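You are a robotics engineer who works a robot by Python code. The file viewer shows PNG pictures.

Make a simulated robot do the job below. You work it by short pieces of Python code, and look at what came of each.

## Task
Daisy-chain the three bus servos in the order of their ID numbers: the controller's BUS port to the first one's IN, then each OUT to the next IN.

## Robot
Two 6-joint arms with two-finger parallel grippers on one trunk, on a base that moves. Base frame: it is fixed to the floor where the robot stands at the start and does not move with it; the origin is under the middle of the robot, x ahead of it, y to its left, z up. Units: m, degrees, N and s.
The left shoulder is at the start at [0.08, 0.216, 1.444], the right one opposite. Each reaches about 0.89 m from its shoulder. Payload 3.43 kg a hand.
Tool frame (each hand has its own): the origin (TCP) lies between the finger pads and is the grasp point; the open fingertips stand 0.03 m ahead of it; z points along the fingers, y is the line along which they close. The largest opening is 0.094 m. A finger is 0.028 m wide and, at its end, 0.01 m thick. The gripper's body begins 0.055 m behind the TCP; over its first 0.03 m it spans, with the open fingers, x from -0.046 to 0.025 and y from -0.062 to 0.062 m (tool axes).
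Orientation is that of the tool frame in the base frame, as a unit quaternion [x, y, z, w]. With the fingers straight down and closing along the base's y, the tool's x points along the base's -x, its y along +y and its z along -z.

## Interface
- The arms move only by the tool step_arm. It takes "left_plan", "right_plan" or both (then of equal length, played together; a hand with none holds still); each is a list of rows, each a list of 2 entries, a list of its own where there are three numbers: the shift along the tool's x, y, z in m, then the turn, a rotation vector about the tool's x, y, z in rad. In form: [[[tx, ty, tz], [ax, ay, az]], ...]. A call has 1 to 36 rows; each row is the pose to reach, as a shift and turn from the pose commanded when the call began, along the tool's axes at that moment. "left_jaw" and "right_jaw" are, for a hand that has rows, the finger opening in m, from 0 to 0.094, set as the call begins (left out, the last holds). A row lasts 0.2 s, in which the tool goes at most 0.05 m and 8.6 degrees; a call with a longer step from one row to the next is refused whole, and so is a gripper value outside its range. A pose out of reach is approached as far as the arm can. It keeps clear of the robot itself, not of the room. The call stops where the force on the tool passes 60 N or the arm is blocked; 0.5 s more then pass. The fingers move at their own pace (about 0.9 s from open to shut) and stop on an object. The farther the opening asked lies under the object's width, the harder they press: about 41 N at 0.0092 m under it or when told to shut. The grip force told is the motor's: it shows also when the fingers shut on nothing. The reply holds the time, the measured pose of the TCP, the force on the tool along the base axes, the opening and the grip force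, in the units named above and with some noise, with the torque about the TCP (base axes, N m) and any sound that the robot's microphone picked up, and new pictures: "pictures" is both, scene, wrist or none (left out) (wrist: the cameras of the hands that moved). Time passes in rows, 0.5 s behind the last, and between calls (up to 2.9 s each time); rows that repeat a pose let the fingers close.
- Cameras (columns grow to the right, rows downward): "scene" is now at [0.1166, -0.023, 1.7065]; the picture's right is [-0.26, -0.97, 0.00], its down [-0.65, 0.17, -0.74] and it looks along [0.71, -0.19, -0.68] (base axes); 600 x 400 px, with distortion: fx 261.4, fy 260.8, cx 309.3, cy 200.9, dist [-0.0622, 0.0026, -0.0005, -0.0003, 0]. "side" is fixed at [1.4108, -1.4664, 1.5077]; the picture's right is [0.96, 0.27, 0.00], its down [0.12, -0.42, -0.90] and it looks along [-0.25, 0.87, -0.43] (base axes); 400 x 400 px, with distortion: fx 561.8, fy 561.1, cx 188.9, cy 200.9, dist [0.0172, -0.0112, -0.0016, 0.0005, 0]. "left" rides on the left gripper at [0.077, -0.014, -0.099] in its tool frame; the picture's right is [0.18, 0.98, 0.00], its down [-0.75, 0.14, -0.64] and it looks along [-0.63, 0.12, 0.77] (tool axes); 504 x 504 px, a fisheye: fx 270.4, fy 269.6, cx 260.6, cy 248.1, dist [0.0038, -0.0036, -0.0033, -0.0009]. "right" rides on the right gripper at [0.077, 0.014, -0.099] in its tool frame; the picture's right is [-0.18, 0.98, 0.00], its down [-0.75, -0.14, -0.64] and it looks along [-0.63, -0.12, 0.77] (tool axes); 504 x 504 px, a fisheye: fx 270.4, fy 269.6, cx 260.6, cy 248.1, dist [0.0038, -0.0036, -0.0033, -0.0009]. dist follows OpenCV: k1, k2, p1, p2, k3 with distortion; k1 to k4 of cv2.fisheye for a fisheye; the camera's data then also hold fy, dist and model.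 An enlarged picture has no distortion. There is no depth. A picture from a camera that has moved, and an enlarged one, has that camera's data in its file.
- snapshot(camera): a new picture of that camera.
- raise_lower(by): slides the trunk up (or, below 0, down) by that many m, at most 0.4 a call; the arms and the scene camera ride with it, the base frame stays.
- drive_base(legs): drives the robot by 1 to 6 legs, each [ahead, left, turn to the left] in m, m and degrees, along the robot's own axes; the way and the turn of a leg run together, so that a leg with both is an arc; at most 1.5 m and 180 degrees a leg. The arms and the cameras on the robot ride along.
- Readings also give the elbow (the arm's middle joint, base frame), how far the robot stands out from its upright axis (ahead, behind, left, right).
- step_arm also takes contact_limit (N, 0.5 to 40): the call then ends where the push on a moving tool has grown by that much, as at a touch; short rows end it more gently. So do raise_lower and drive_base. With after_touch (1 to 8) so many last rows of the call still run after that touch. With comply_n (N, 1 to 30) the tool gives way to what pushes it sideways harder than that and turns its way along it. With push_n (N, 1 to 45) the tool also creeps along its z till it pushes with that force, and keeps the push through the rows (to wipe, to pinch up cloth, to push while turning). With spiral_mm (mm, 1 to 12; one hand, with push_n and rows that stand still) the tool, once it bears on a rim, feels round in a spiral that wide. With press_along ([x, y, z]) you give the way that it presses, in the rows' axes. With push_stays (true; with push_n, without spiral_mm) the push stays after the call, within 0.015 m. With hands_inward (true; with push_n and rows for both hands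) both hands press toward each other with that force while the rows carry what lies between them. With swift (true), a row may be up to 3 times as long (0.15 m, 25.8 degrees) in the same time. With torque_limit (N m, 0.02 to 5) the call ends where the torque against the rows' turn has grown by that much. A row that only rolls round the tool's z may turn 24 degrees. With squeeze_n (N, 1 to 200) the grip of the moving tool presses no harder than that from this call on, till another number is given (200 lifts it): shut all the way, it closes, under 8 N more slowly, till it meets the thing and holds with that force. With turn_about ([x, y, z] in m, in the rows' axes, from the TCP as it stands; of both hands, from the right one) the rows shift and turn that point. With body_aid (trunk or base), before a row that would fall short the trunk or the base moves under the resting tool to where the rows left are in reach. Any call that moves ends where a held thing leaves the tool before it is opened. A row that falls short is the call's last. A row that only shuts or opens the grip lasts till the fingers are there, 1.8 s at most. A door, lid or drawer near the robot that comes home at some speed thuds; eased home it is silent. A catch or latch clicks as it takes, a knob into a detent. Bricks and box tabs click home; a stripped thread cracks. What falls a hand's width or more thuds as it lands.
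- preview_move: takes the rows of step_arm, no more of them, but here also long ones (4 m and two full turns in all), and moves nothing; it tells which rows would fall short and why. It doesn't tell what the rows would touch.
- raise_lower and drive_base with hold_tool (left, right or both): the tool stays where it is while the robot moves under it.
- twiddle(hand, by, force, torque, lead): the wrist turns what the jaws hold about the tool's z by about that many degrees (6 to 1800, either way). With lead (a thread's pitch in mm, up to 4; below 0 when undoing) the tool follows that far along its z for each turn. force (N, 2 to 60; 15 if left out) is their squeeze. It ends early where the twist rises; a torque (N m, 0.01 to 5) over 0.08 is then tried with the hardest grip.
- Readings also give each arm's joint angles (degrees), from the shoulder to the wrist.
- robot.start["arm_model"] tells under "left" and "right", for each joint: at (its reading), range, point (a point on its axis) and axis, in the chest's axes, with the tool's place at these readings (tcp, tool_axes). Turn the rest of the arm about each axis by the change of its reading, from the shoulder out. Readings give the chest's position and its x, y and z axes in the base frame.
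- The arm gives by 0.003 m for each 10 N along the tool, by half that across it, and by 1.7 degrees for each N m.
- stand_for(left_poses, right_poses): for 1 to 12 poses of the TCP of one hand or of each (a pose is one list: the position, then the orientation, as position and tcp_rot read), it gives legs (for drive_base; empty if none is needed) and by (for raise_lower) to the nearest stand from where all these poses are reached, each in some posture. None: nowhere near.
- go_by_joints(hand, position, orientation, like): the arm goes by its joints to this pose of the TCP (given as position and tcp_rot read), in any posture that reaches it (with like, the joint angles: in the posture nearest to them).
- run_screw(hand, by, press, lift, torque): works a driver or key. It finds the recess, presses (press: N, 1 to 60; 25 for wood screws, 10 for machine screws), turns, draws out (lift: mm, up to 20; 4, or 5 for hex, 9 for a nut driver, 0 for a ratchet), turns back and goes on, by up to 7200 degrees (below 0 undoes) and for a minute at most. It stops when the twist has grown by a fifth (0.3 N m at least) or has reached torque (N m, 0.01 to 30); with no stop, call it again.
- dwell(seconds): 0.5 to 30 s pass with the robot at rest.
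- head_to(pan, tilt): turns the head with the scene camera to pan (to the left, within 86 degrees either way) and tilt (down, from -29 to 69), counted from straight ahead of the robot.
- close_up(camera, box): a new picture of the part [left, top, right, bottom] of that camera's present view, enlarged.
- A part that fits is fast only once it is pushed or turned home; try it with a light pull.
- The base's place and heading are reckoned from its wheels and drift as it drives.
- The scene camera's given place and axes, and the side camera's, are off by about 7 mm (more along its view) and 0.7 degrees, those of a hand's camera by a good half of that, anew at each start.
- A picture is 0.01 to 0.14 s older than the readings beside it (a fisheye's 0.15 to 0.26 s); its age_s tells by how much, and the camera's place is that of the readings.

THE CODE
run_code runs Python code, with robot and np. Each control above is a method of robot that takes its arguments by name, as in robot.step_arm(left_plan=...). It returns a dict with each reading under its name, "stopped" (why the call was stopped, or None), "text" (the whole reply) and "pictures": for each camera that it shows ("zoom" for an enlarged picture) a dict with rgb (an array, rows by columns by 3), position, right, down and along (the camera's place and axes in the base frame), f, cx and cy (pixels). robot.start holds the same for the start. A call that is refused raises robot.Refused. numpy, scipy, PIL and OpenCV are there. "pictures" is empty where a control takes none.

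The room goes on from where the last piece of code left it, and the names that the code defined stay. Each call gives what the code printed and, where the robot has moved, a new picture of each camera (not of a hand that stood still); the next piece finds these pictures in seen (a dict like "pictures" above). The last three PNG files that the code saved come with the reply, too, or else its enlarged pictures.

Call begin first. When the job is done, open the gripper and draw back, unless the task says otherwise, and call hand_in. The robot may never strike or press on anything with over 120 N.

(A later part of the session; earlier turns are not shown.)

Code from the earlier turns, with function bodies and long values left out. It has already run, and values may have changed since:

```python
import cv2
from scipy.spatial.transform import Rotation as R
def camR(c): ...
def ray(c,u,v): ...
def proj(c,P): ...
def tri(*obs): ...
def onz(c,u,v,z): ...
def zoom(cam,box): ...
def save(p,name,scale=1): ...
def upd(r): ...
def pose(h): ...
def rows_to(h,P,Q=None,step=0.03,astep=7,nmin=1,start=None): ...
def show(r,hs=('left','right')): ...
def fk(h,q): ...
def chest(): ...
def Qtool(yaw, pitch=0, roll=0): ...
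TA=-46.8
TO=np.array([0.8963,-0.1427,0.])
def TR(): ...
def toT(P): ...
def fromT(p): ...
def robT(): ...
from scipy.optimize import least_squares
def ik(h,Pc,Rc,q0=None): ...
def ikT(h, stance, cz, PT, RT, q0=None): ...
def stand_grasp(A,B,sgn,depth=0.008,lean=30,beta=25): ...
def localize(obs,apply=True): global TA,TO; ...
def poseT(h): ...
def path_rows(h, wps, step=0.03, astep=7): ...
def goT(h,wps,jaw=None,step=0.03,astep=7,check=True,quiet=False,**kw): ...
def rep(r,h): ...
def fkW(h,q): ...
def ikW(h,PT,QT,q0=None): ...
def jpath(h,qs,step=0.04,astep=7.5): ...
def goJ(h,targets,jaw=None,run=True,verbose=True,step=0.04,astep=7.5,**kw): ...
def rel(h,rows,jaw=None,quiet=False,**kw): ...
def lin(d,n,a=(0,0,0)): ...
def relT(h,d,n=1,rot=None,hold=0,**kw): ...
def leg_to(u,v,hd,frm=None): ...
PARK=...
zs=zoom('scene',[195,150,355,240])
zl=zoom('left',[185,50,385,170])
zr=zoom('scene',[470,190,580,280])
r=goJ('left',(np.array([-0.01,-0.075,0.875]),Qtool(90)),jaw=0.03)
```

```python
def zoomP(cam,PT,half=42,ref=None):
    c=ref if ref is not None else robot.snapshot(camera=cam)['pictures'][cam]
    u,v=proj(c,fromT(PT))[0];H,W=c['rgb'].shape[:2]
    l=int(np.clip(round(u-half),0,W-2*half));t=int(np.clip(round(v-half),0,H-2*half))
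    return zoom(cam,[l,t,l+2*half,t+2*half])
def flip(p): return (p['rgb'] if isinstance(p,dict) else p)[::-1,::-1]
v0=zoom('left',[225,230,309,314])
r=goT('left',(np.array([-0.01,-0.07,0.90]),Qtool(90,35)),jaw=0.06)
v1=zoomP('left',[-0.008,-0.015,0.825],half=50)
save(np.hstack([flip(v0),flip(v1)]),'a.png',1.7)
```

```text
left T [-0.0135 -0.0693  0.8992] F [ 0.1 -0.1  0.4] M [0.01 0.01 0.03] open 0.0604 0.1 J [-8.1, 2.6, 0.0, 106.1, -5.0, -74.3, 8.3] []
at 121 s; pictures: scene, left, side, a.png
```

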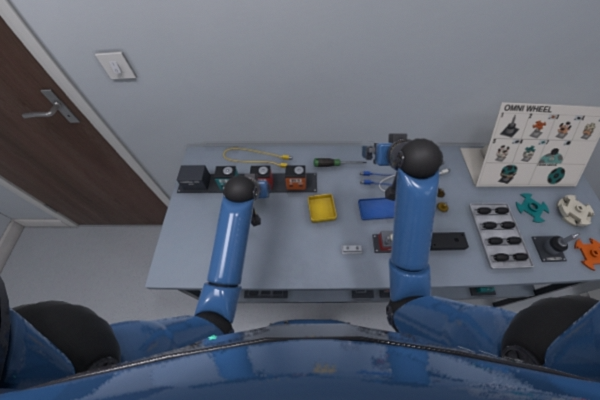

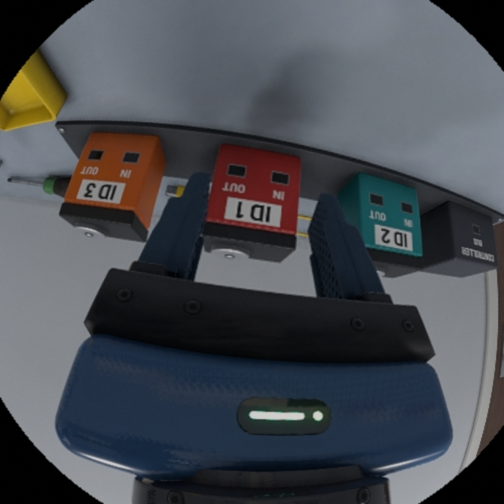

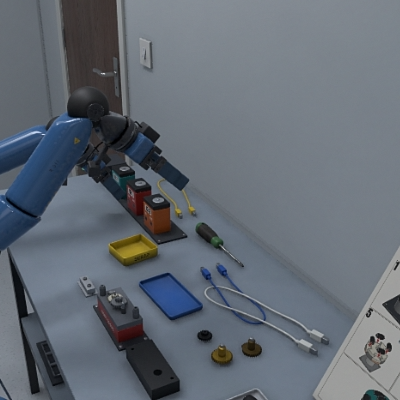

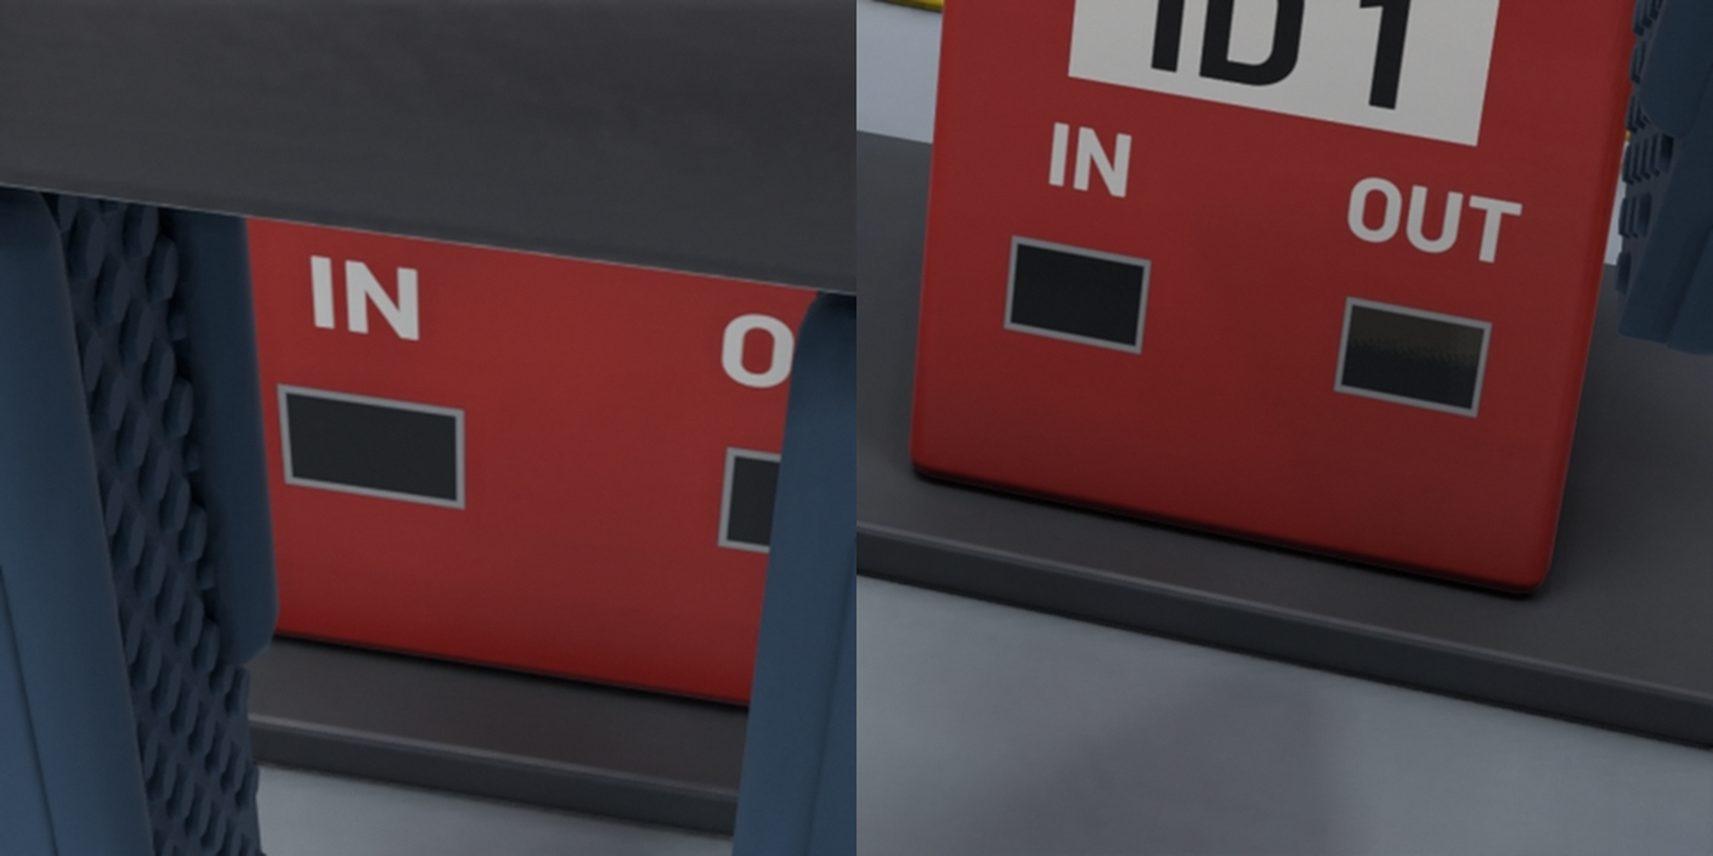

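```python
def rectify(c,O,ex,ey,w,h,res=0.0001):
    # picture of the plane through O (table frame) with axes ex (right), ey (up); w,h in m
    nx,ny=int(w/res),int(h/res)
    gx,gy=np.meshgrid((np.arange(nx)-(nx-1)/2)*res,-(np.arange(ny)-(ny-1)/2)*res)
    P=np.array(O)+gx.reshape(-1,1)*np.array(ex)+gy.reshape(-1,1)*np.array(ey)
    uv=proj(c,fromT(P)).astype(np.float32).reshape(ny,nx,2)
    return cv2.remap(c['rgb'],uv[...,0],uv[...,1],cv2.INTER_CUBIC)
def fl(c,x,y,s=1.0):
    H,W=c['rgb'].shape[:2];return (c,W-1-((x+.5)/s-.5),H-1-((y+.5)/s-.5))
for (a,b),(c_,d) in zip([(278,384),(465,410),(465,509),(285,483)],[(1013-857,235),(1151-857,260),(1141-857,354),(1004-857,328)]):
    Pp,e=tri(fl(v0,a,b,1.7),fl(v1,c_,d,1.7));print(toT(Pp),e)
r=goJ('right',(np.array([0.355,-0.01,0.87]),Qtool(90,10)),jaw=0.06)
w1=zoomP('right',[0.36,0.027,0.797],half=60)
save(flip(w1),'a.png',2)
```

```text
[-0.0331 -0.0254  0.8432] [0.0002, 0.0002]
[-0.02   -0.0257  0.8433] [0.0003, 0.0003]
[-0.0201 -0.0257  0.8336] [0.0002, 0.0002]
[-0.0332 -0.0255  0.8336] [0.0002, 0.0002]
q [array([ -2.,  25.,   0.,  76.,  -0., -91.,   1.])] 7
 tip [ 0.354 -0.04   1.028] cam [ 0.339 -0.182  1.077] wrist [ 0.353 -0.191  1.208] elbow [ 0.362 -0.445  1.014]
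 tip [ 0.354 -0.024  0.995] cam [ 0.339 -0.161  1.056] wrist [ 0.352 -0.16   1.187] elbow [ 0.362 -0.431  1.018]
 tip [ 0.354 -0.013  0.962] cam [ 0.339 -0.144  1.034] wrist [ 0.353 -0.131  1.165] elbow [ 0.362 -0.417  1.024]
 tip [ 0.354 -0.005  0.929] cam [ 0.339 -0.13   1.013] wrist [ 0.353 -0.105  1.142] elbow [ 0.362 -0.404  1.029]
 tip [ 0.354 -0.001  0.898] cam [ 0.34  -0.118  0.993] wrist [ 0.353 -0.082  1.119] elbow [ 0.362 -0.39   1.036]
 tip [ 0.354 -0.001  0.868] cam [ 0.34  -0.109  0.973] wrist [ 0.354 -0.062  1.095] elbow [ 0.362 -0.377  1.042]
 tip [ 0.355 -0.005  0.84 ] cam [ 0.341 -0.103  0.954] wrist [ 0.355 -0.046  1.072] elbow [ 0.362 -0.364  1.05 ]
 tip [ 0.355 -0.005  0.84 ] cam [ 0.341 -0.103  0.954] wrist [ 0.355 -0.046  1.072] elbow [ 0.362 -0.364  1.05 ]
right T [ 0.3558 -0.0103  0.8699] F [-0.2 -0.5 -0.4] M [ 0.    0.03 -0.01] open 0.0598 0.0 J [-1.5, 25.0, 0.0, 76.0, -0.3, -90.9, 1.2] []
at 123 s; pictures: scene, right, side, a.png
```

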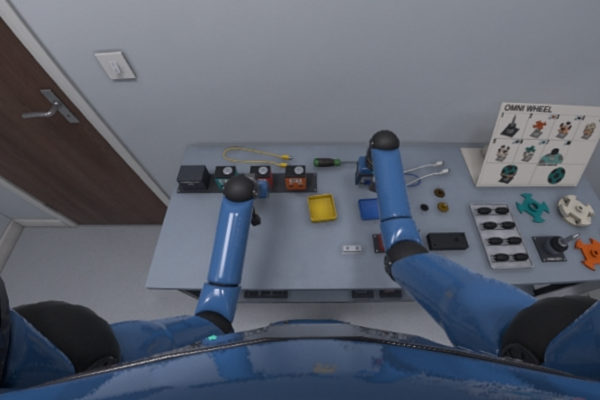

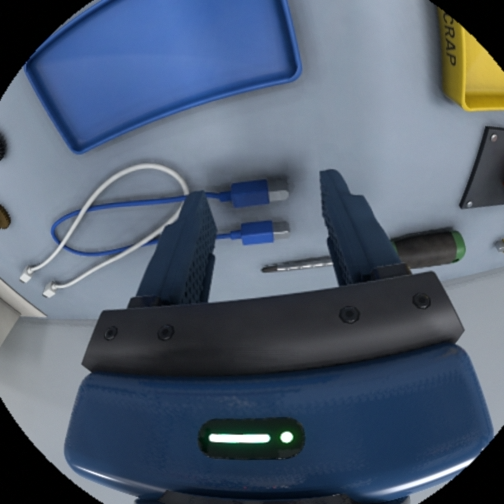

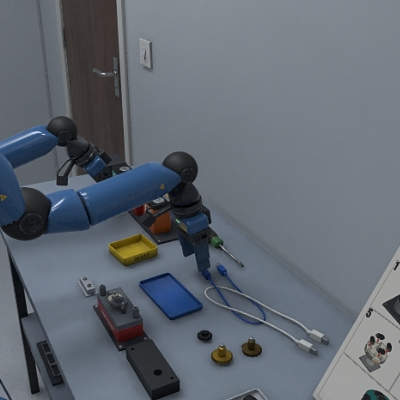

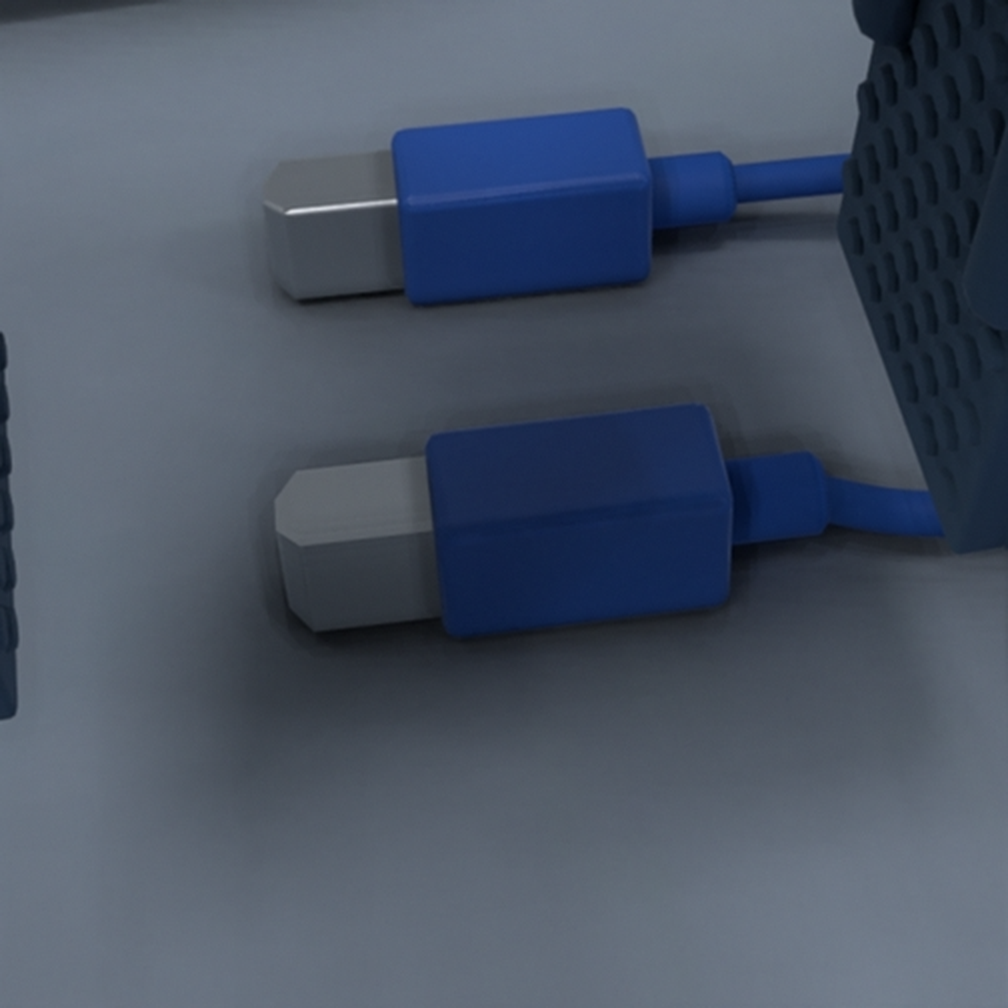

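```python
r=goT('right',(np.array([0.355,0.05,0.87]),Qtool(90,0)),jaw=0.06)
if r is None: r=goT('right',(np.array([0.355,0.04,0.87]),Qtool(90,5)),jaw=0.06)
w2=zoomP('right',[0.36,0.02,0.803],half=70)
save(flip(w2),'a.png',2)
```

```text
right T [0.3533 0.0508 0.8683] F [-0.1  0.1  0.6] M [-0.07 -0.01 -0.02] open 0.0598 0.1 J [-1.4, 46.5, 0.0, 38.5, 0.0, -85.2, 1.1] []
at 124 s; pictures: scene, right, side, a.png
```

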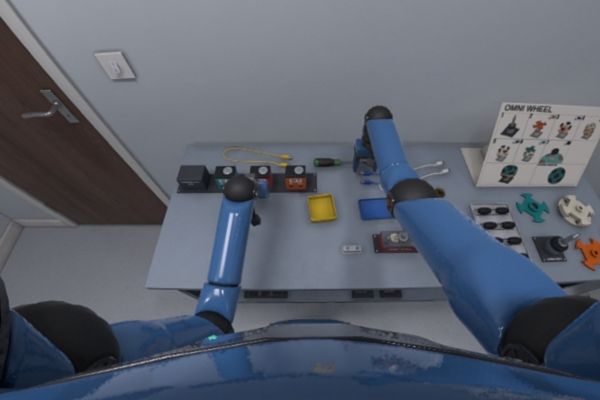

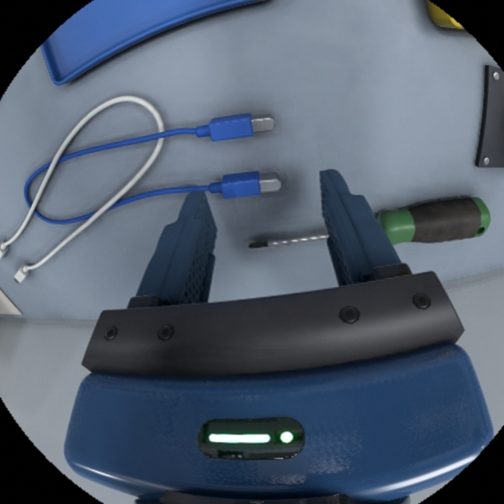

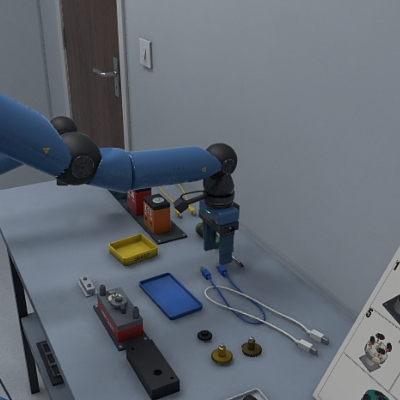

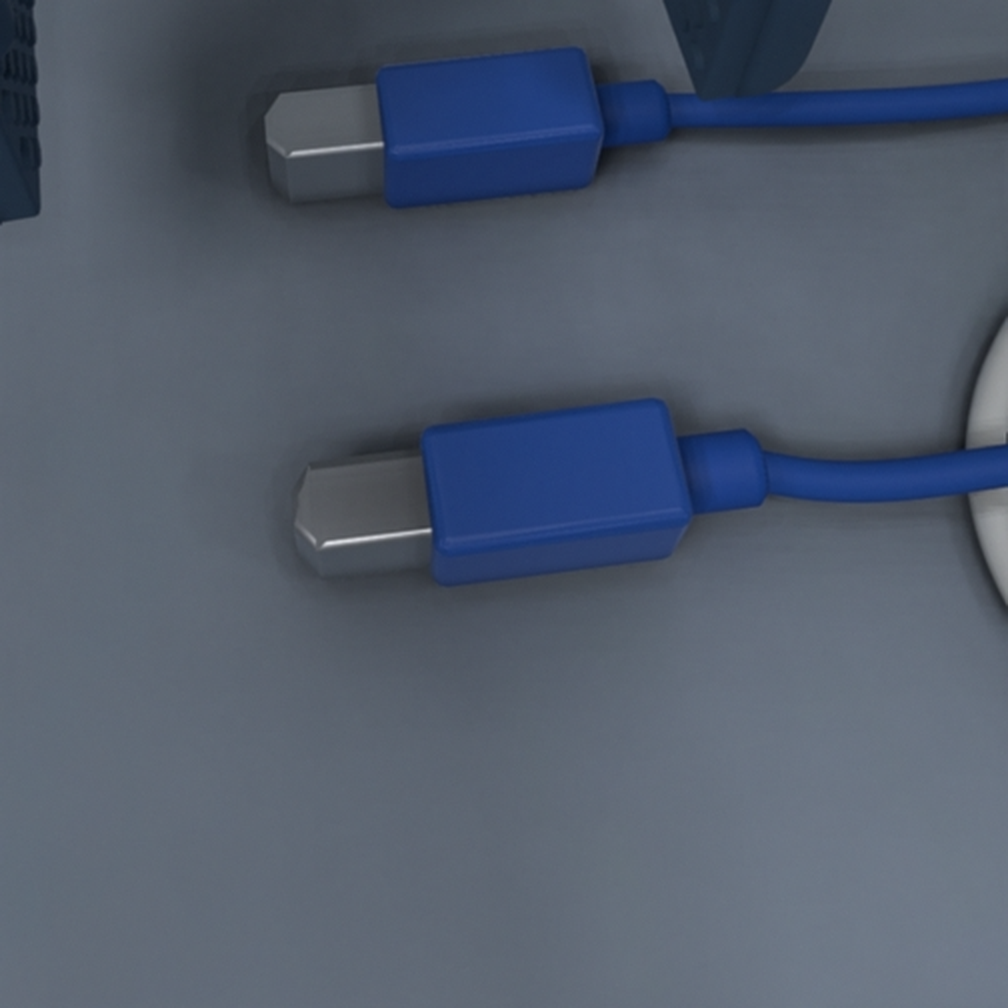

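```python
pts={'body top back tipside':((427,437),(421,428)),'body top back rear':((709,402),(664,396)),'body top front rear':((731,493),(693,521)),'body top front tipside':((435,528),(434,555)),
'body bot front tipside':((447,639),(438,588)),'body bot front rear':((729,607),(674,557)),
'tip top back':((297,470),(311,466)),'tip top front':((302,547),(318,547)),'tip bot front':((316,632),(322,577)),'tip end':((275,510),(296,515)),'boot end':((829,500),(767,468)),
'B tip top back':((280,163),(280,94)),'B tip top front':((287,213),(287,156)),'B tip bot front':((298,301),(290,204))}
for n,(a,b) in pts.items():
    Pp,e=tri(fl(w1,*a,2),fl(w2,*b,2));print(n,toT(Pp)*1000,e)
```

```text
body top back tipside [352.4434  16.5146 816.3697] [0.0001, 0.0001]
body top back rear [376.7101  14.8825 816.9511] [0.0, 0.0]
body top front rear [375.3504   3.0476 819.4118] [0.0, 0.0]
body top front tipside [351.2753   4.749  819.0239] [0.0, 0.0]
body bot front tipside [351.8565   4.8365 803.8128] [0.0003, 0.0003]
body bot front rear [375.9731   3.205  803.7599] [0.0001, 0.0001]
tip top back [341.2192  14.9861 816.6238] [0.0002, 0.0002]
tip top front [340.7529   8.2477 814.9406] [0.0003, 0.0003]
tip bot front [340.8276   7.9855 803.5275] [0.0002, 0.0002]
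tip end [339.0643  10.8903 816.9378] [0.0003, 0.0003]
boot end [386.2125   8.2344 809.5444] [0.0003, 0.0003]
B tip top back [343.8784  55.3593 815.1685] [0.0003, 0.0003]
B tip top front [343.6701  47.4537 815.7074] [0.0002, 0.0002]
B tip bot front [343.5095  47.0261 804.0047] [0.0001, 0.0001]
at 124 s; pictures: none, as the robot has not moved
```

```python
ps=[];cs=[]
for i in range(6):
    s=robot.snapshot(camera='left');c=s['pictures']['left'];cs.append(np.r_[c['position'],c['along']])
print(s.keys());print(np.array(cs))
for i in range(6):
    r=upd(robot.dwell(seconds=0.5));ps.append(np.r_[r['left_position'],r['left_tcp_rot'],r['left_joint angles']])
print(np.array(ps))
cs=[]
for i in range(3):
    c=zoom('left',[200,130,300,230]);cs.append(np.r_[c['position'],c['along']])
print(np.array(cs))
save(c,'a.png')
```

```text
dict_keys(['stopped', 'text', 'taken', 'pictures'])
[[ 0.7082 -0.2933  0.9366  0.5785  0.7696 -0.2701]
 [ 0.7082 -0.2933  0.9366  0.5785  0.7696 -0.2701]
 [ 0.7082 -0.2933  0.9366  0.5785  0.7696 -0.2701]
 [ 0.7082 -0.2933  0.9366  0.5785  0.7696 -0.2701]
 [ 0.7082 -0.2933  0.9366  0.5785  0.7696 -0.2701]
 [ 0.7082 -0.2933  0.9366  0.5785  0.7696 -0.2701]]
[[  0.7818  -0.1979   0.8989  -0.373    0.879    0.116    0.274   -8.       2.7      0.     106.      -4.9    -74.3      8.2   ]
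 [  0.7818  -0.198    0.899   -0.373    0.879    0.116    0.274   -8.       2.7      0.     106.      -4.9    -74.3      8.2   ]
 [  0.7818  -0.1981   0.8991  -0.373    0.879    0.116    0.274   -8.       2.7      0.     106.      -4.9    -74.3      8.2   ]
 [  0.7818  -0.1981   0.8991  -0.373    0.879    0.116    0.274   -8.       2.7      0.     106.      -4.9    -74.3      8.2   ]
 [  0.7818  -0.1981   0.8991  -0.373    0.879    0.116    0.274   -8.       2.7      0.     106.      -4.9    -74.3      8.2   ]
 [  0.7818  -0.1981   0.899   -0.373    0.879    0.116    0.274   -8.       2.7      0.     106.      -4.9    -74.3      8.2   ]]
[[ 0.7081 -0.2934  0.9368  0.5785  0.7697 -0.2699]
 [ 0.7081 -0.2934  0.9368  0.5785  0.7697 -0.2699]
 [ 0.7081 -0.2934  0.9368  0.5785  0.7697 -0.2699]]
at 127 s; pictures: scene, side, a.png
```

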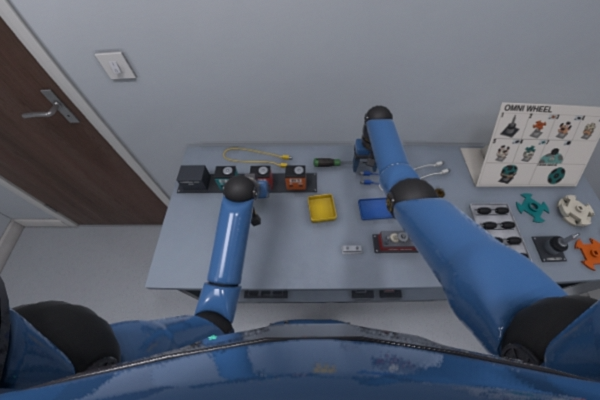

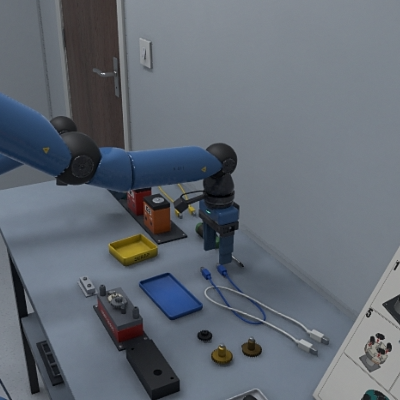

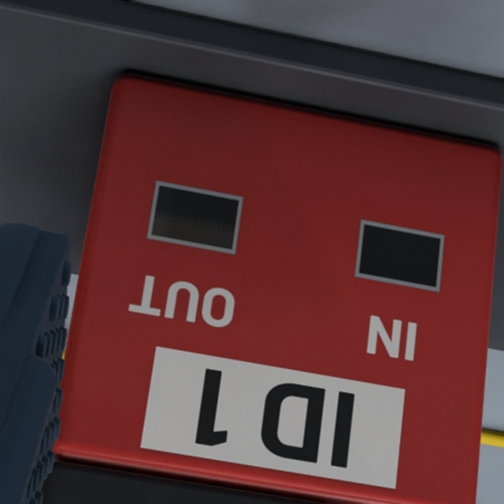

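```python
PORT={n:np.array([u,-0.0255,0.8385]) for n,u in dict(BUS=-0.268,IN2=-0.1466,OUT2=-0.115,IN1=-0.0266,OUT1=0.005,IN3=0.0934,OUT3=0.125).items()}
EU,EV,EZ=np.eye(3)
def port_template(res=0.0001):
    nx,ny=int(0.0155/res),int(0.012/res)
    gx,gy=np.meshgrid((np.arange(nx)-(nx-1)/2)*res,(np.arange(ny)-(ny-1)/2)*res)
    t=np.full(gx.shape,0.35,np.float32);t[(abs(gx)<0.00655)&(abs(gy)<0.00485)]=1.;t[(abs(gx)<0.006)&(abs(gy)<0.0043)]=0.15
    return cv2.GaussianBlur(t,(0,0),2.5)
PT_=port_template()
def find_port(c,P0,rad=0.009):
    w,h=0.0155+2*rad,0.012+2*rad
    im=rectify(c,P0,EU,EZ,w,h);g=im.min(2).astype(np.float32)
    m=cv2.matchTemplate(g,PT_,cv2.TM_CCOEFF_NORMED);_,s,_,(x,y)=cv2.minMaxLoc(m)
    dx=dy=0
    if 0<x<m.shape[1]-1 and 0<y<m.shape[0]-1:
        dx=0.5*(m[y,x-1]-m[y,x+1])/(m[y,x-1]-2*m[y,x]+m[y,x+1]);dy=0.5*(m[y-1,x]-m[y+1,x])/(m[y-1,x]-2*m[y,x]+m[y+1,x])
    cx=x+dx+(PT_.shape[1]-1)/2-(g.shape[1]-1)/2;cy=y+dy+(PT_.shape[0]-1)/2-(g.shape[0]-1)/2
    P=np.array(P0)+EU*cx*1e-4-EZ*cy*1e-4
    return P,s,proj(c,fromT(P))[0],im
GROUPS=[['BUS'],['IN2','OUT2'],['IN1','OUT1'],['IN3','OUT3']]
OBS=[]
def observe(h,store=True,thr=0.6):
    upd(robot.dwell(seconds=0.5))
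    ref=robot.snapshot(camera=h)['pictures'][h];out=[]
    for g in GROUPS:
        C=np.mean([PORT[n] for n in g],0);u,v=proj(ref,fromT(C))[0]
        if not(45<u<460 and 30<v<290): continue
        z=zoomP(h,C,half=50,ref=ref)
        for n in g:
            P,s,uv,im=find_port(z,PORT[n])
            if s>thr:
                out.append((h,n,{k:v for k,v in z.items() if k!='rgb'},uv,s,P))
    if store: OBS.extend(out)
    print(h,[(n,round(s,2),((P-PORT[n])*1000).round(1)[[0,2]].tolist()) for _,n,_,_,s,P in out])
    return out
r=goJ('right',(np.array([0.42,-0.1,1.0]),Qtool(90,30)),verbose=False)
observe('left')
for Pp,a in[([-0.07,-0.08,0.945],(60,25,0)),([0.03,-0.08,0.945],(125,25,0)),([-0.135,-0.085,0.89],(90,5,0)),([-0.24,-0.09,0.92],(90,20,0))]:
    r=goT('left',(np.array(Pp),Qtool(*a)),jaw=0.094,quiet=True)
    if r is not None: observe('left')
```

```text
right T [ 0.4225 -0.0992  1.0001] F [ 0.5 -1.4  0.5] M [-0.01  0.04  0.01] open 0.0598 0.1 J [9.2, 7.3, 0.0, 121.9, 5.0, -99.4, -7.4] []
left [('IN2', 0.73, [9.0, -0.7]), ('OUT2', 0.85, [8.6, -0.9]), ('IN1', 0.94, [-1.3, -1.7]), ('OUT1', 0.89, [-1.7, -2.0])]
left [('IN2', 0.82, [0.1, 5.4]), ('OUT2', 0.83, [-0.6, 4.8])]
left [('IN1', 0.93, [7.5, 2.0]), ('OUT1', 0.93, [7.0, 1.7]), ('IN3', 0.93, [-2.2, 0.8]), ('OUT3', 0.92, [-2.2, 0.6])]
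left [('IN2', 0.87, [-0.2, 2.7]), ('OUT2', 0.82, [-0.7, 2.3]), ('OUT1', 0.67, [-9.0, 0.7])]
left [('OUT2', 0.61, [-9.0, -0.1])]
at 139 s; pictures: scene, right, left, side, 165_zoom.png, 170_zoom.png, 171_zoom.png
```

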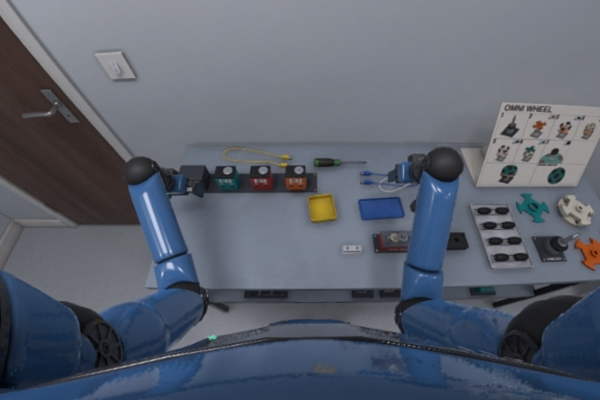

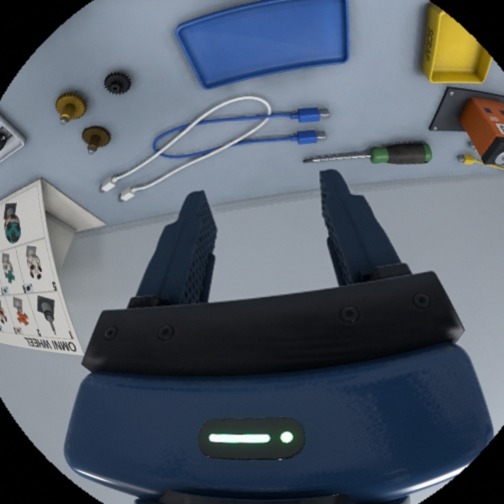

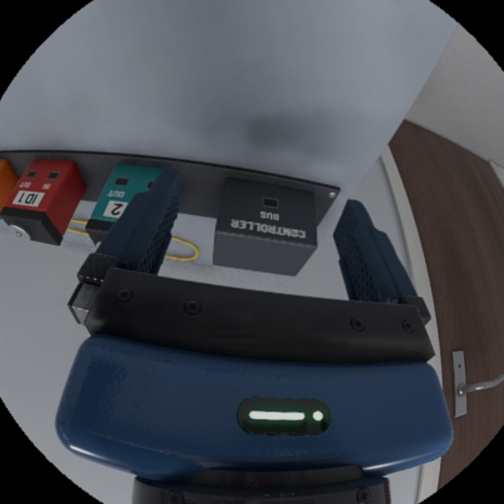

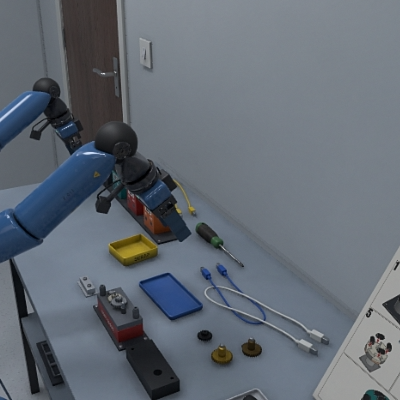

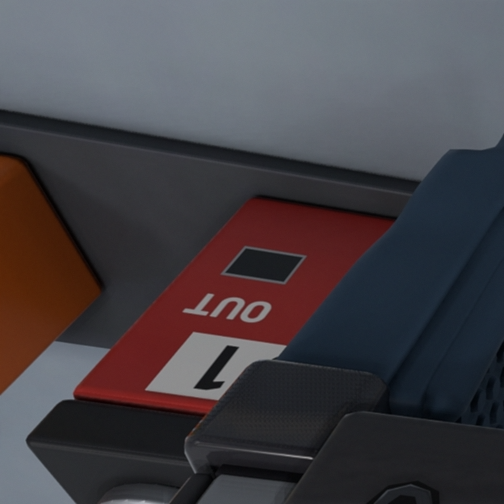

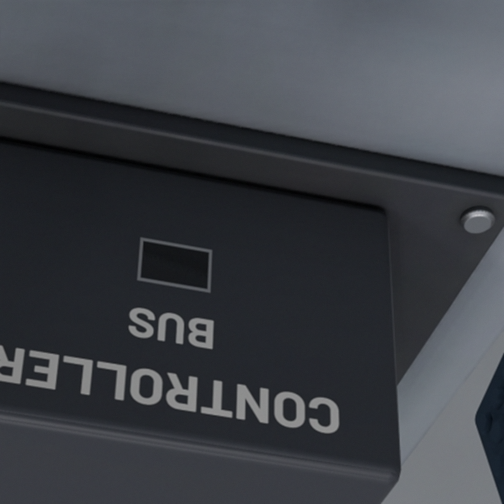

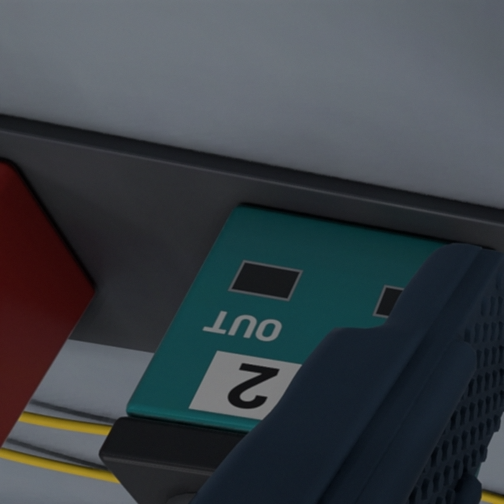

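```python
print(toT(onz(seen['left'],270,202,0.831)))
PORT={n:np.array([u,-0.016,0.832]) for n,u in dict(BUS=-0.256,IN2=-0.1466,OUT2=-0.115,IN1=-0.0276,OUT1=0.004,IN3=0.0924,OUT3=0.124).items()}
VIEWS=[]
def grab(h,groups=GROUPS,store=True):
    upd(robot.dwell(seconds=0.5))
    ref=robot.snapshot(camera=h)['pictures'][h];out=[]
    for g in groups:
        C=np.mean([PORT[n] for n in g],0);u,v=proj(ref,fromT(C))[0]
        if not(60<u<450 and 30<v<290): continue
        out.append((h,g,zoomP(h,C,half=50,ref=ref)))
    if store: VIEWS.extend(out)
    for h,g,z in out:
        for n in g:
            P,s,uv,im=find_port(z,PORT[n],0.012);print((n,round(s,2),((P-PORT[n])*1000).round(1)[[0,2]].tolist()),end=' ')
    print();return out
grab('left')
for Pp,a in[([-0.26,-0.075,0.885],(90,0,0)),([-0.2,-0.08,0.95],(120,30,0)),([-0.135,-0.085,0.89],(90,5,0)),([-0.13,-0.08,0.92],(90,40,0)),([-0.07,-0.08,0.945],(60,25,0)),([-0.06,-0.09,0.93],(90,25,20)),([-0.01,-0.075,0.885],(90,0,0)),([0.03,-0.08,0.945],(125,25,0)),([0.09,-0.09,0.92],(90,20,-20))]:
    r=goT('left',(np.array(Pp),Qtool(*a)),jaw=0.094,quiet=True)
    if r is not None: grab('left')
save(VIEWS[-1][2],'a.png')
```

```text
[-0.2572 -0.0154  0.831 ]
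('BUS', 0.77, [-1.5, 0.1]) ('IN2', 0.49, [-5.3, -1.6]) ('OUT2', 0.68, [-3.6, -2.0]) 
('BUS', 0.76, [-1.4, 0.9]) ('IN2', 0.41, [7.2, -1.3]) ('OUT2', 0.69, [-3.6, -1.7]) 
('BUS', 0.82, [2.6, 1.1]) ('IN2', 0.75, [-2.6, -0.2]) ('OUT2', 0.71, [-0.9, -0.6]) 
('BUS', 0.22, [12.0, 11.0]) ('IN2', 0.73, [-3.0, -1.0]) ('OUT2', 0.68, [-1.4, -1.5]) ('IN1', 0.32, [3.1, -1.9]) ('OUT1', 0.68, [-2.2, -3.2]) 
('BUS', 0.84, [2.1, 0.8]) ('IN2', 0.75, [-3.3, -0.3]) ('OUT2', 0.73, [-1.9, -0.6]) ('IN1', 0.73, [-5.1, -1.5]) ('OUT1', 0.69, [-3.2, -1.9]) 
('IN2', 0.75, [-2.9, 2.1]) ('OUT2', 0.74, [-1.5, 1.5]) ('IN1', 0.72, [-4.7, 0.0]) ('OUT1', 0.71, [-2.8, -0.6]) ('IN3', 0.35, [-4.0, -9.1]) ('OUT3', 0.49, [-4.7, -2.8]) 
('BUS', 0.8, [2.4, 0.5]) ('IN2', 0.72, [-2.2, -0.5]) ('OUT2', 0.69, [-0.5, -0.8]) ('IN1', 0.72, [-4.1, -1.7]) ('OUT1', 0.64, [-1.2, -2.4]) 
('IN2', 0.34, [-6.9, -10.1]) ('OUT2', 0.29, [5.0, -5.0]) ('IN1', 0.67, [-1.6, -2.1]) ('OUT1', 0.63, [0.2, -2.7]) ('IN3', 0.3, [6.9, -5.7]) ('OUT3', 0.62, [0.8, -4.9]) 
('BUS', 0.25, [5.4, 3.9]) ('IN2', 0.71, [1.4, 0.2]) ('OUT2', 0.79, [2.6, -0.1]) ('IN1', 0.71, [-1.0, -0.8]) ('OUT1', 0.68, [0.4, -1.1]) ('IN3', 0.67, [-3.4, -1.9]) ('OUT3', 0.65, [-0.4, -2.0]) 
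('IN1', 0.36, [-9.0, -11.9]) ('OUT1', 0.26, [7.5, 12.0]) ('IN3', 0.65, [-2.5, -4.1]) ('OUT3', 0.62, [0.6, -4.5])
at 158 s; pictures: scene, left, side, a.png
```

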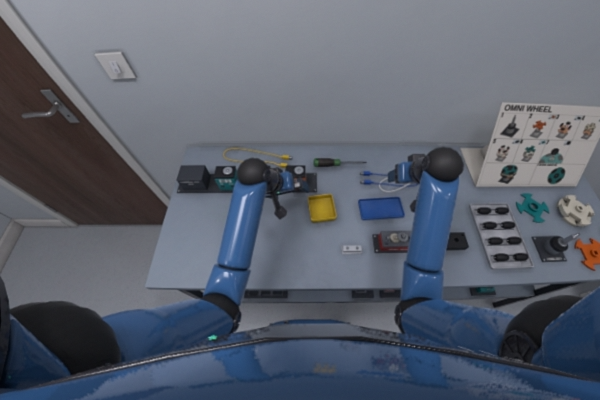

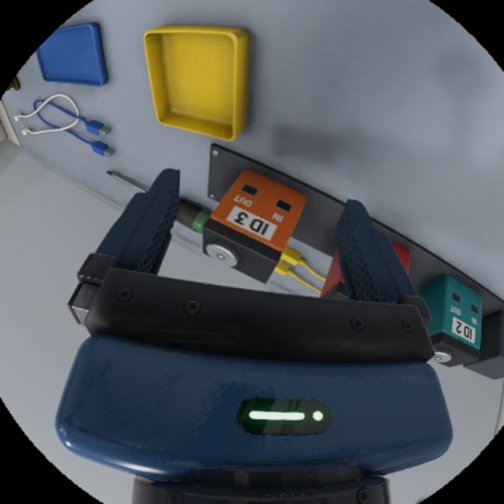

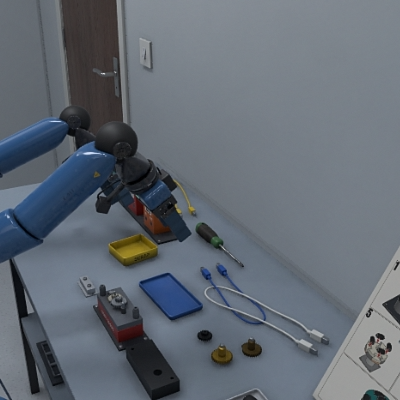

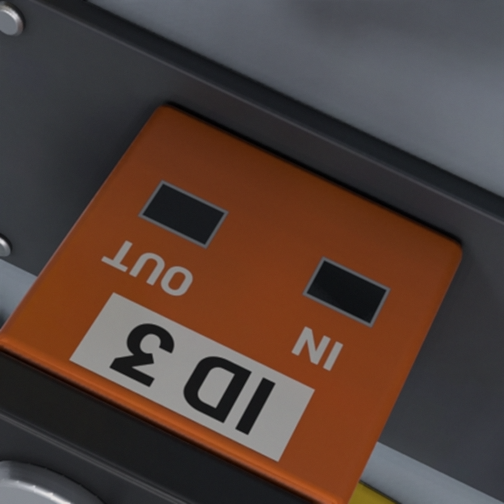

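```python
r=goT('left',[(np.array([0.05,-0.1,0.98]),Qtool(90,30)),(np.array([-0.25,-0.1,1.0]),Qtool(90,30))],quiet=True)
for Pp,a in[([0.14,-0.09,0.97],(110,30,0)),([0.11,-0.075,0.885],(90,0,0)),([0.08,-0.08,0.95],(60,25,0)),([0.04,-0.08,0.92],(90,40,0)),([0.02,-0.09,0.93],(90,25,20)),([-0.01,-0.075,0.89],(90,3,0)),([0.03,-0.08,0.95],(130,25,0)),([0.09,-0.09,0.92],(90,20,-20))]:
    r=goT('right',(np.array(Pp),Qtool(*a)),jaw=0.094,quiet=True)
    if r is not None: grab('right')
save(VIEWS[-1][2],'a.png')
```

```text
('IN2', 0.76, [-1.6, -2.3]) ('OUT2', 0.73, [0.1, -2.6]) ('IN1', 0.61, [-1.9, -3.5]) ('OUT1', 0.59, [0.5, -3.9]) ('IN3', 0.55, [-1.3, -4.7]) ('OUT3', 0.55, [0.3, -4.8]) 
('IN1', 0.61, [-3.8, 1.8]) ('OUT1', 0.24, [-1.2, 2.5]) ('IN3', 0.55, [-5.1, 0.1]) ('OUT3', 0.56, [-0.9, -0.7]) 
('IN1', 0.63, [-5.9, 1.0]) ('OUT1', 0.63, [-3.6, 0.3]) ('IN3', 0.59, [-4.5, -1.1]) ('OUT3', 0.6, [-1.7, -1.6]) 
('IN2', 0.66, [-4.6, -0.3]) ('OUT2', 0.65, [-3.2, -0.6]) ('IN1', 0.58, [-3.9, -1.5]) ('OUT1', 0.58, [-2.5, -2.0]) ('IN3', 0.55, [-3.8, -2.5]) ('OUT3', 0.58, [-0.7, -2.7]) 
('BUS', 0.71, [-5.4, -0.1]) ('IN2', 0.6, [-6.8, -0.8]) ('OUT2', 0.58, [-5.3, -1.0]) ('IN1', 0.56, [-6.2, -1.6]) ('OUT1', 0.56, [-3.4, -1.8]) ('IN3', 0.25, [-10.5, -1.5]) ('OUT3', 0.58, [0.2, -3.3]) 
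('IN2', 0.63, [-3.2, 1.8]) ('OUT2', 0.26, [0.9, -10.8]) ('IN1', 0.56, [-3.1, 0.2]) ('OUT1', 0.56, [1.0, -0.6]) ('IN3', 0.29, [-3.2, -5.2]) ('OUT3', 0.3, [11.9, 2.7]) 
('BUS', 0.3, [-5.4, 10.2]) ('IN2', 0.34, [0.0, -1.6]) ('OUT2', 0.66, [1.5, -1.6]) ('IN1', 0.58, [0.1, -2.5]) ('OUT1', 0.56, [1.5, -2.8]) ('IN3', 0.56, [0.1, -3.8]) ('OUT3', 0.55, [3.3, -3.9]) 
('IN1', 0.6, [-5.3, -1.9]) ('OUT1', 0.2, [-0.6, -12.0]) ('IN3', 0.55, [-5.5, -3.2]) ('OUT3', 0.56, [-1.0, -3.6])
at 180 s; pictures: scene, right, left, side, a.png
```

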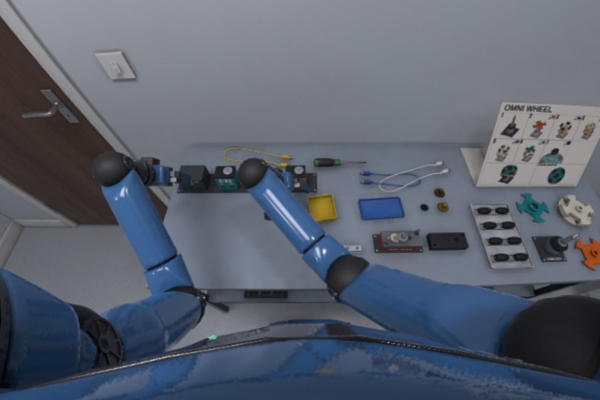

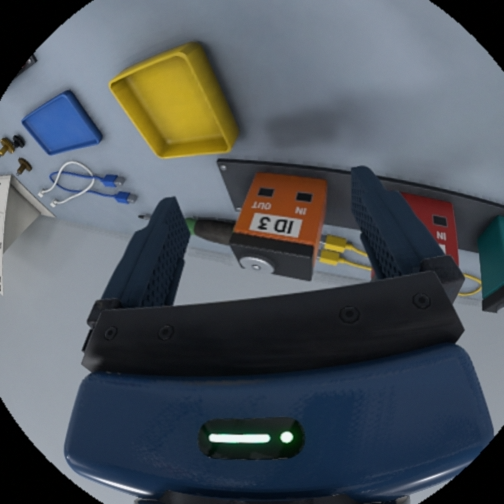

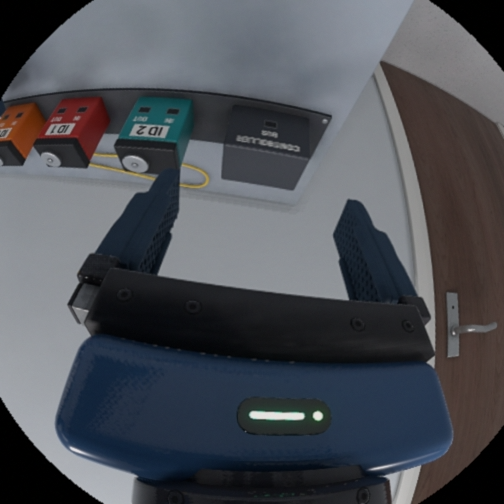

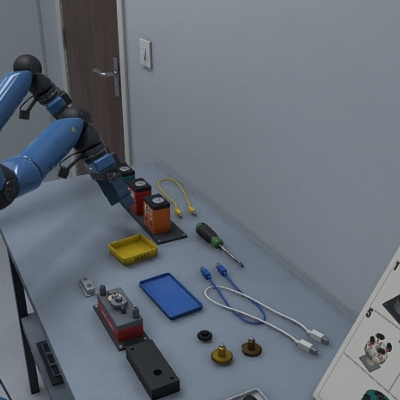

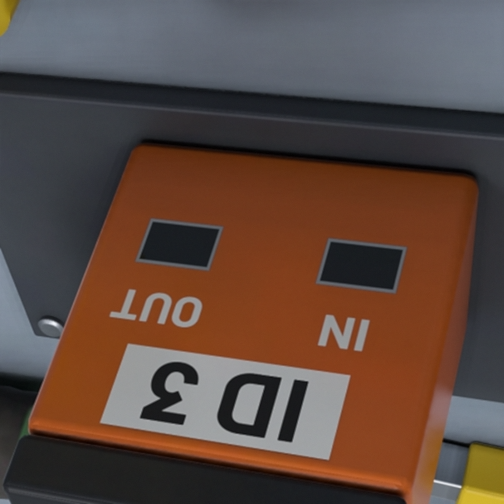

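```python
def port_template(s=1.,res=0.0001):
    nx,ny=161,127
    gx,gy=np.meshgrid((np.arange(nx*4)-(nx*4-1)/2)*res/4/s,(np.arange(ny*4)-(ny*4-1)/2)*res/4/s)
    t=np.full(gx.shape,0.2,np.float32);t[(abs(gx)<0.00655)&(abs(gy)<0.00485)]=1.;t[(abs(gx)<0.006)&(abs(gy)<0.0043)]=0.2
    return cv2.GaussianBlur(cv2.resize(t,(nx,ny),interpolation=cv2.INTER_AREA),(0,0),2.0)
SC=np.arange(0.96,1.13,0.02);TS=[port_template(s) for s in SC]
def find_port(c,P0,rad=0.009):
    w,h=0.0161+2*rad,0.0127+2*rad
    im=rectify(c,P0,EU,EZ,w,h);g=im.min(2).astype(np.float32);best=None
    for sc_,T in zip(SC,TS):
        m=cv2.matchTemplate(g,T,cv2.TM_CCOEFF_NORMED);_,s,_,(x,y)=cv2.minMaxLoc(m)
        if best is None or s>best[0]: best=(s,x,y,m,sc_)
    s,x,y,m,sc_=best;dx=dy=0
    if 0<x<m.shape[1]-1 and 0<y<m.shape[0]-1:
        dx=0.5*(m[y,x-1]-m[y,x+1])/(m[y,x-1]-2*m[y,x]+m[y,x+1]);dy=0.5*(m[y-1,x]-m[y+1,x])/(m[y-1,x]-2*m[y,x]+m[y+1,x])
    cx=x+dx+80-(g.shape[1]-1)/2;cy=y+dy+63-(g.shape[0]-1)/2
    P=np.array(P0)+EU*cx*1e-4-EZ*cy*1e-4
    return P,s,proj(c,fromT(P))[0],sc_
OBS=[]
for i,(h,g,z) in enumerate(VIEWS):
    for n in g:
        P,s,uv,sc_=find_port(z,PORT[n],0.012)
        if s>0.78: OBS.append((h,n,z,uv,s,sc_))
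print(len(OBS),np.round([o[4] for o in OBS],2),np.round([o[5] for o in OBS],2))
def corr(c,d):
    M=camR(c);M2=R.from_rotvec(d[3:6]).as_matrix()@M
    o=dict(c);o['position']=np.array(c['position'])+M.T@d[:3];o['right'],o['down'],o['along']=M2;return o
NAMES=list(PORT)
def resid(x,obs=None):
    D=dict(left=x[:6],right=x[6:12]);Pp=x[12:].reshape(-1,3);out=[]
    for h,n,z,uv,s,_ in (obs or OBS):
        c=corr(z,D[h]);X=fromT(Pp[NAMES.index(n)]);o,d=ray(c,*uv);e=(X-o)-d*((X-o)@d);out.append(e*1000)
    return np.r_[np.ravel(out),x[:3]*0.3/0.004,x[3:6]*0.3/0.007,x[6:9]*0.3/0.004,x[9:12]*0.3/0.007]
x0=np.r_[np.zeros(12),np.ravel([PORT[n] for n in NAMES])]
s=least_squares(resid,x0,loss='soft_l1',f_scale=0.5,x_scale=0.001)
print('left',s.x[:3]*1000,np.degrees(s.x[3:6]));print('right',s.x[6:9]*1000,np.degrees(s.x[9:12]))
print(s.x[12:].reshape(-1,3)*1000)
e=np.linalg.norm(resid(s.x)[:-12].reshape(-1,3),axis=1);print(e.round(2),np.sqrt((e**2).mean()))
print(np.sqrt(np.diag(np.linalg.inv(s.jac.T@s.jac)))[:15]*0.3*1000)
```

```text
69 [0.95 0.97 0.93 0.96 0.96 0.97 0.97 0.97 0.97 0.95 0.96 0.96 0.97 0.95 0.95 0.96 0.96 0.95 0.95 0.96 0.98 0.98 0.79 0.94 0.96 0.95 0.84 0.95 0.96 0.96 0.95
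 0.96 0.96 0.97 0.89 0.9  0.95 0.95 0.96 0.96 0.97 0.98 0.95 0.95 0.95 0.96 0.95 0.97 0.97 0.96 0.96 0.96 0.93 0.9  0.96 0.97 0.97 0.96 0.97 0.97 0.95 0.96
 0.97 0.97 0.95 0.96 0.95 0.97 0.96] [1.06 1.06 1.04 1.06 1.04 1.06 1.06 1.06 1.06 1.08 1.04 1.06 1.06 1.06 1.06 1.04 1.06 1.06 1.06 1.06 1.06 1.06 1.06 1.08 1.08 1.1  1.06 1.06 1.06 1.08 1.08
 1.08 1.08 1.08 1.08 1.08 1.1  1.1  1.1  1.1  1.08 1.1  1.1  1.08 1.08 1.1  1.1  1.08 1.08 1.1  1.1  1.1  1.12 1.08 1.08 1.1  1.1  1.1  1.08 1.1  1.1  1.08
 1.1  1.1  1.12 1.12 1.1  1.1  1.1 ]
left [-0.0018  2.6512 -2.2378] [0.1997 0.2913 0.2998]
right [-4.1929 -1.4444  4.3429] [ 0.9165 -0.734  -0.1359]
[[-256.81    -11.023   832.2826]
 [-149.0455  -12.1033  832.4014]
 [-115.4198  -11.9761  832.0465]
 [ -29.1579  -12.9264  831.9877]
 [   4.9099  -12.6025  831.4282]
 [  90.625   -13.025   830.9402]
 [ 124.6599  -13.655   831.3267]]
[0.33 0.44 0.39 0.2  1.02 0.76 1.06 0.15 0.16 0.64 0.21 0.55 0.33 0.49 0.15 0.48 0.26 0.36 0.1  0.89 0.82 0.9  0.55 0.71 0.58 0.91 0.33 0.47 0.79 1.11 0.62
 0.65 1.12 1.13 0.33 0.38 0.81 0.42 0.77 0.89 0.94 0.33 0.3  0.7  0.53 0.9  0.76 0.35 0.26 0.37 0.55 0.72 0.63 1.88 1.39 1.33 1.44 1.64 0.9  1.5  1.6  0.37
 0.56 0.19 0.4  0.32 2.01 1.39 1.57] 0.8398999358804999
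[0.4949 0.6679 0.2887 2.4659 1.7478 1.1457 0.4365 0.5266 0.3188 1.9524 1.554  0.9286 0.3446 0.5296 0.5046]
at 180 s; pictures: none, as the robot has not moved
```

```python
def resid2(x):
    D=dict(left=x[:6],right=x[6:12]);W=dict(left=x[12:18],right=x[18:24]);g=x[24:];out=[]
    Pp=np.array([[g[i],g[7]+g[8]*g[i],g[9]] for i in range(7)])
    for h,n,z,uv,s,_ in OBS:
        c=corr(z,D[h]);Xt=Pp[NAMES.index(n)];Xt=Xt+W[h][:3]+np.cross(W[h][3:],Xt-[0,0,.83])
        X=fromT(Xt);o,d=ray(c,*uv);e=(X-o)-d*((X-o)@d);out.append(e*1000)
    return np.r_[np.ravel(out),x[:3]*0.3/0.004,x[3:6]*0.3/0.007,x[6:9]*0.3/0.004,x[9:12]*0.3/0.007,x[12:24]*0.3/np.tile([.003]*3+[.005]*3,2)]
x0=np.r_[np.zeros(24),[PORT[n][0] for n in NAMES],-0.012,0,0.8315]
s2=least_squares(resid2,x0,loss='soft_l1',f_scale=0.5,x_scale=0.001);x=s2.x
for i,n in enumerate(['camL','camR','armL','armR']): print(n,x[6*i:6*i+3]*1000,np.degrees(x[6*i+3:6*i+6]))
print(x[24:]*1000)
e=np.linalg.norm(resid2(x)[:-24].reshape(-1,3),axis=1);print(e.round(2),np.sqrt((e**2).mean()))
r=goT('right',(np.array([0.2,-0.12,1.0]),Qtool(90,30)),quiet=True)
FZ={}
for j in(0.094,0.02):
    for h in('left','right'):
        r=rel(h,[[0,0,0]]*5,jaw=j,quiet=True)
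        FZ[h,j]=(zoom(h,[140,90,380,330]),pose(h),r[h+'_opening'])
save(np.vstack([np.hstack([FZ[h,j][0]['rgb'] for j in(0.094,0.02)]) for h in('left','right')]),'a.png',1.8)
```

```text
camL [ 1.1818  1.9716 -1.7523] [0.1837 0.4781 0.3714]
camR [-5.1624 -0.0909  4.0688] [ 0.8538 -0.9881 -0.2133]
armL [-0.2022 -0.0813 -0.969 ] [ 0.0016 -0.075  -0.3484]
armR [0.2105 0.0838 0.9668] [-0.0002  0.482   0.3451]
[-256.9681 -149.2096 -115.3187  -29.3268    4.6929   90.4452  124.49    -13.1556   -5.2125  832.1546]
[0.33 0.33 0.11 0.22 0.79 0.87 1.02 0.35 0.38 0.69 0.48 0.6  0.55 0.37 0.28 0.51 0.44 0.31 0.24 0.65 0.46 0.5  0.39 0.79 0.68 0.59 0.42 0.44 0.57 0.6  0.52
 0.66 1.24 1.14 0.24 0.3  0.34 0.32 0.53 0.49 1.22 0.27 0.19 0.51 0.41 0.7  0.79 0.23 0.14 0.26 0.32 0.42 0.55 0.27 0.68 0.76 1.16 1.31 1.65 1.49 1.43 0.73
 0.41 0.23 0.31 0.5  2.5  1.97 1.95] 0.790841943908958
at 187 s; pictures: scene, right, left, side, a.png
```

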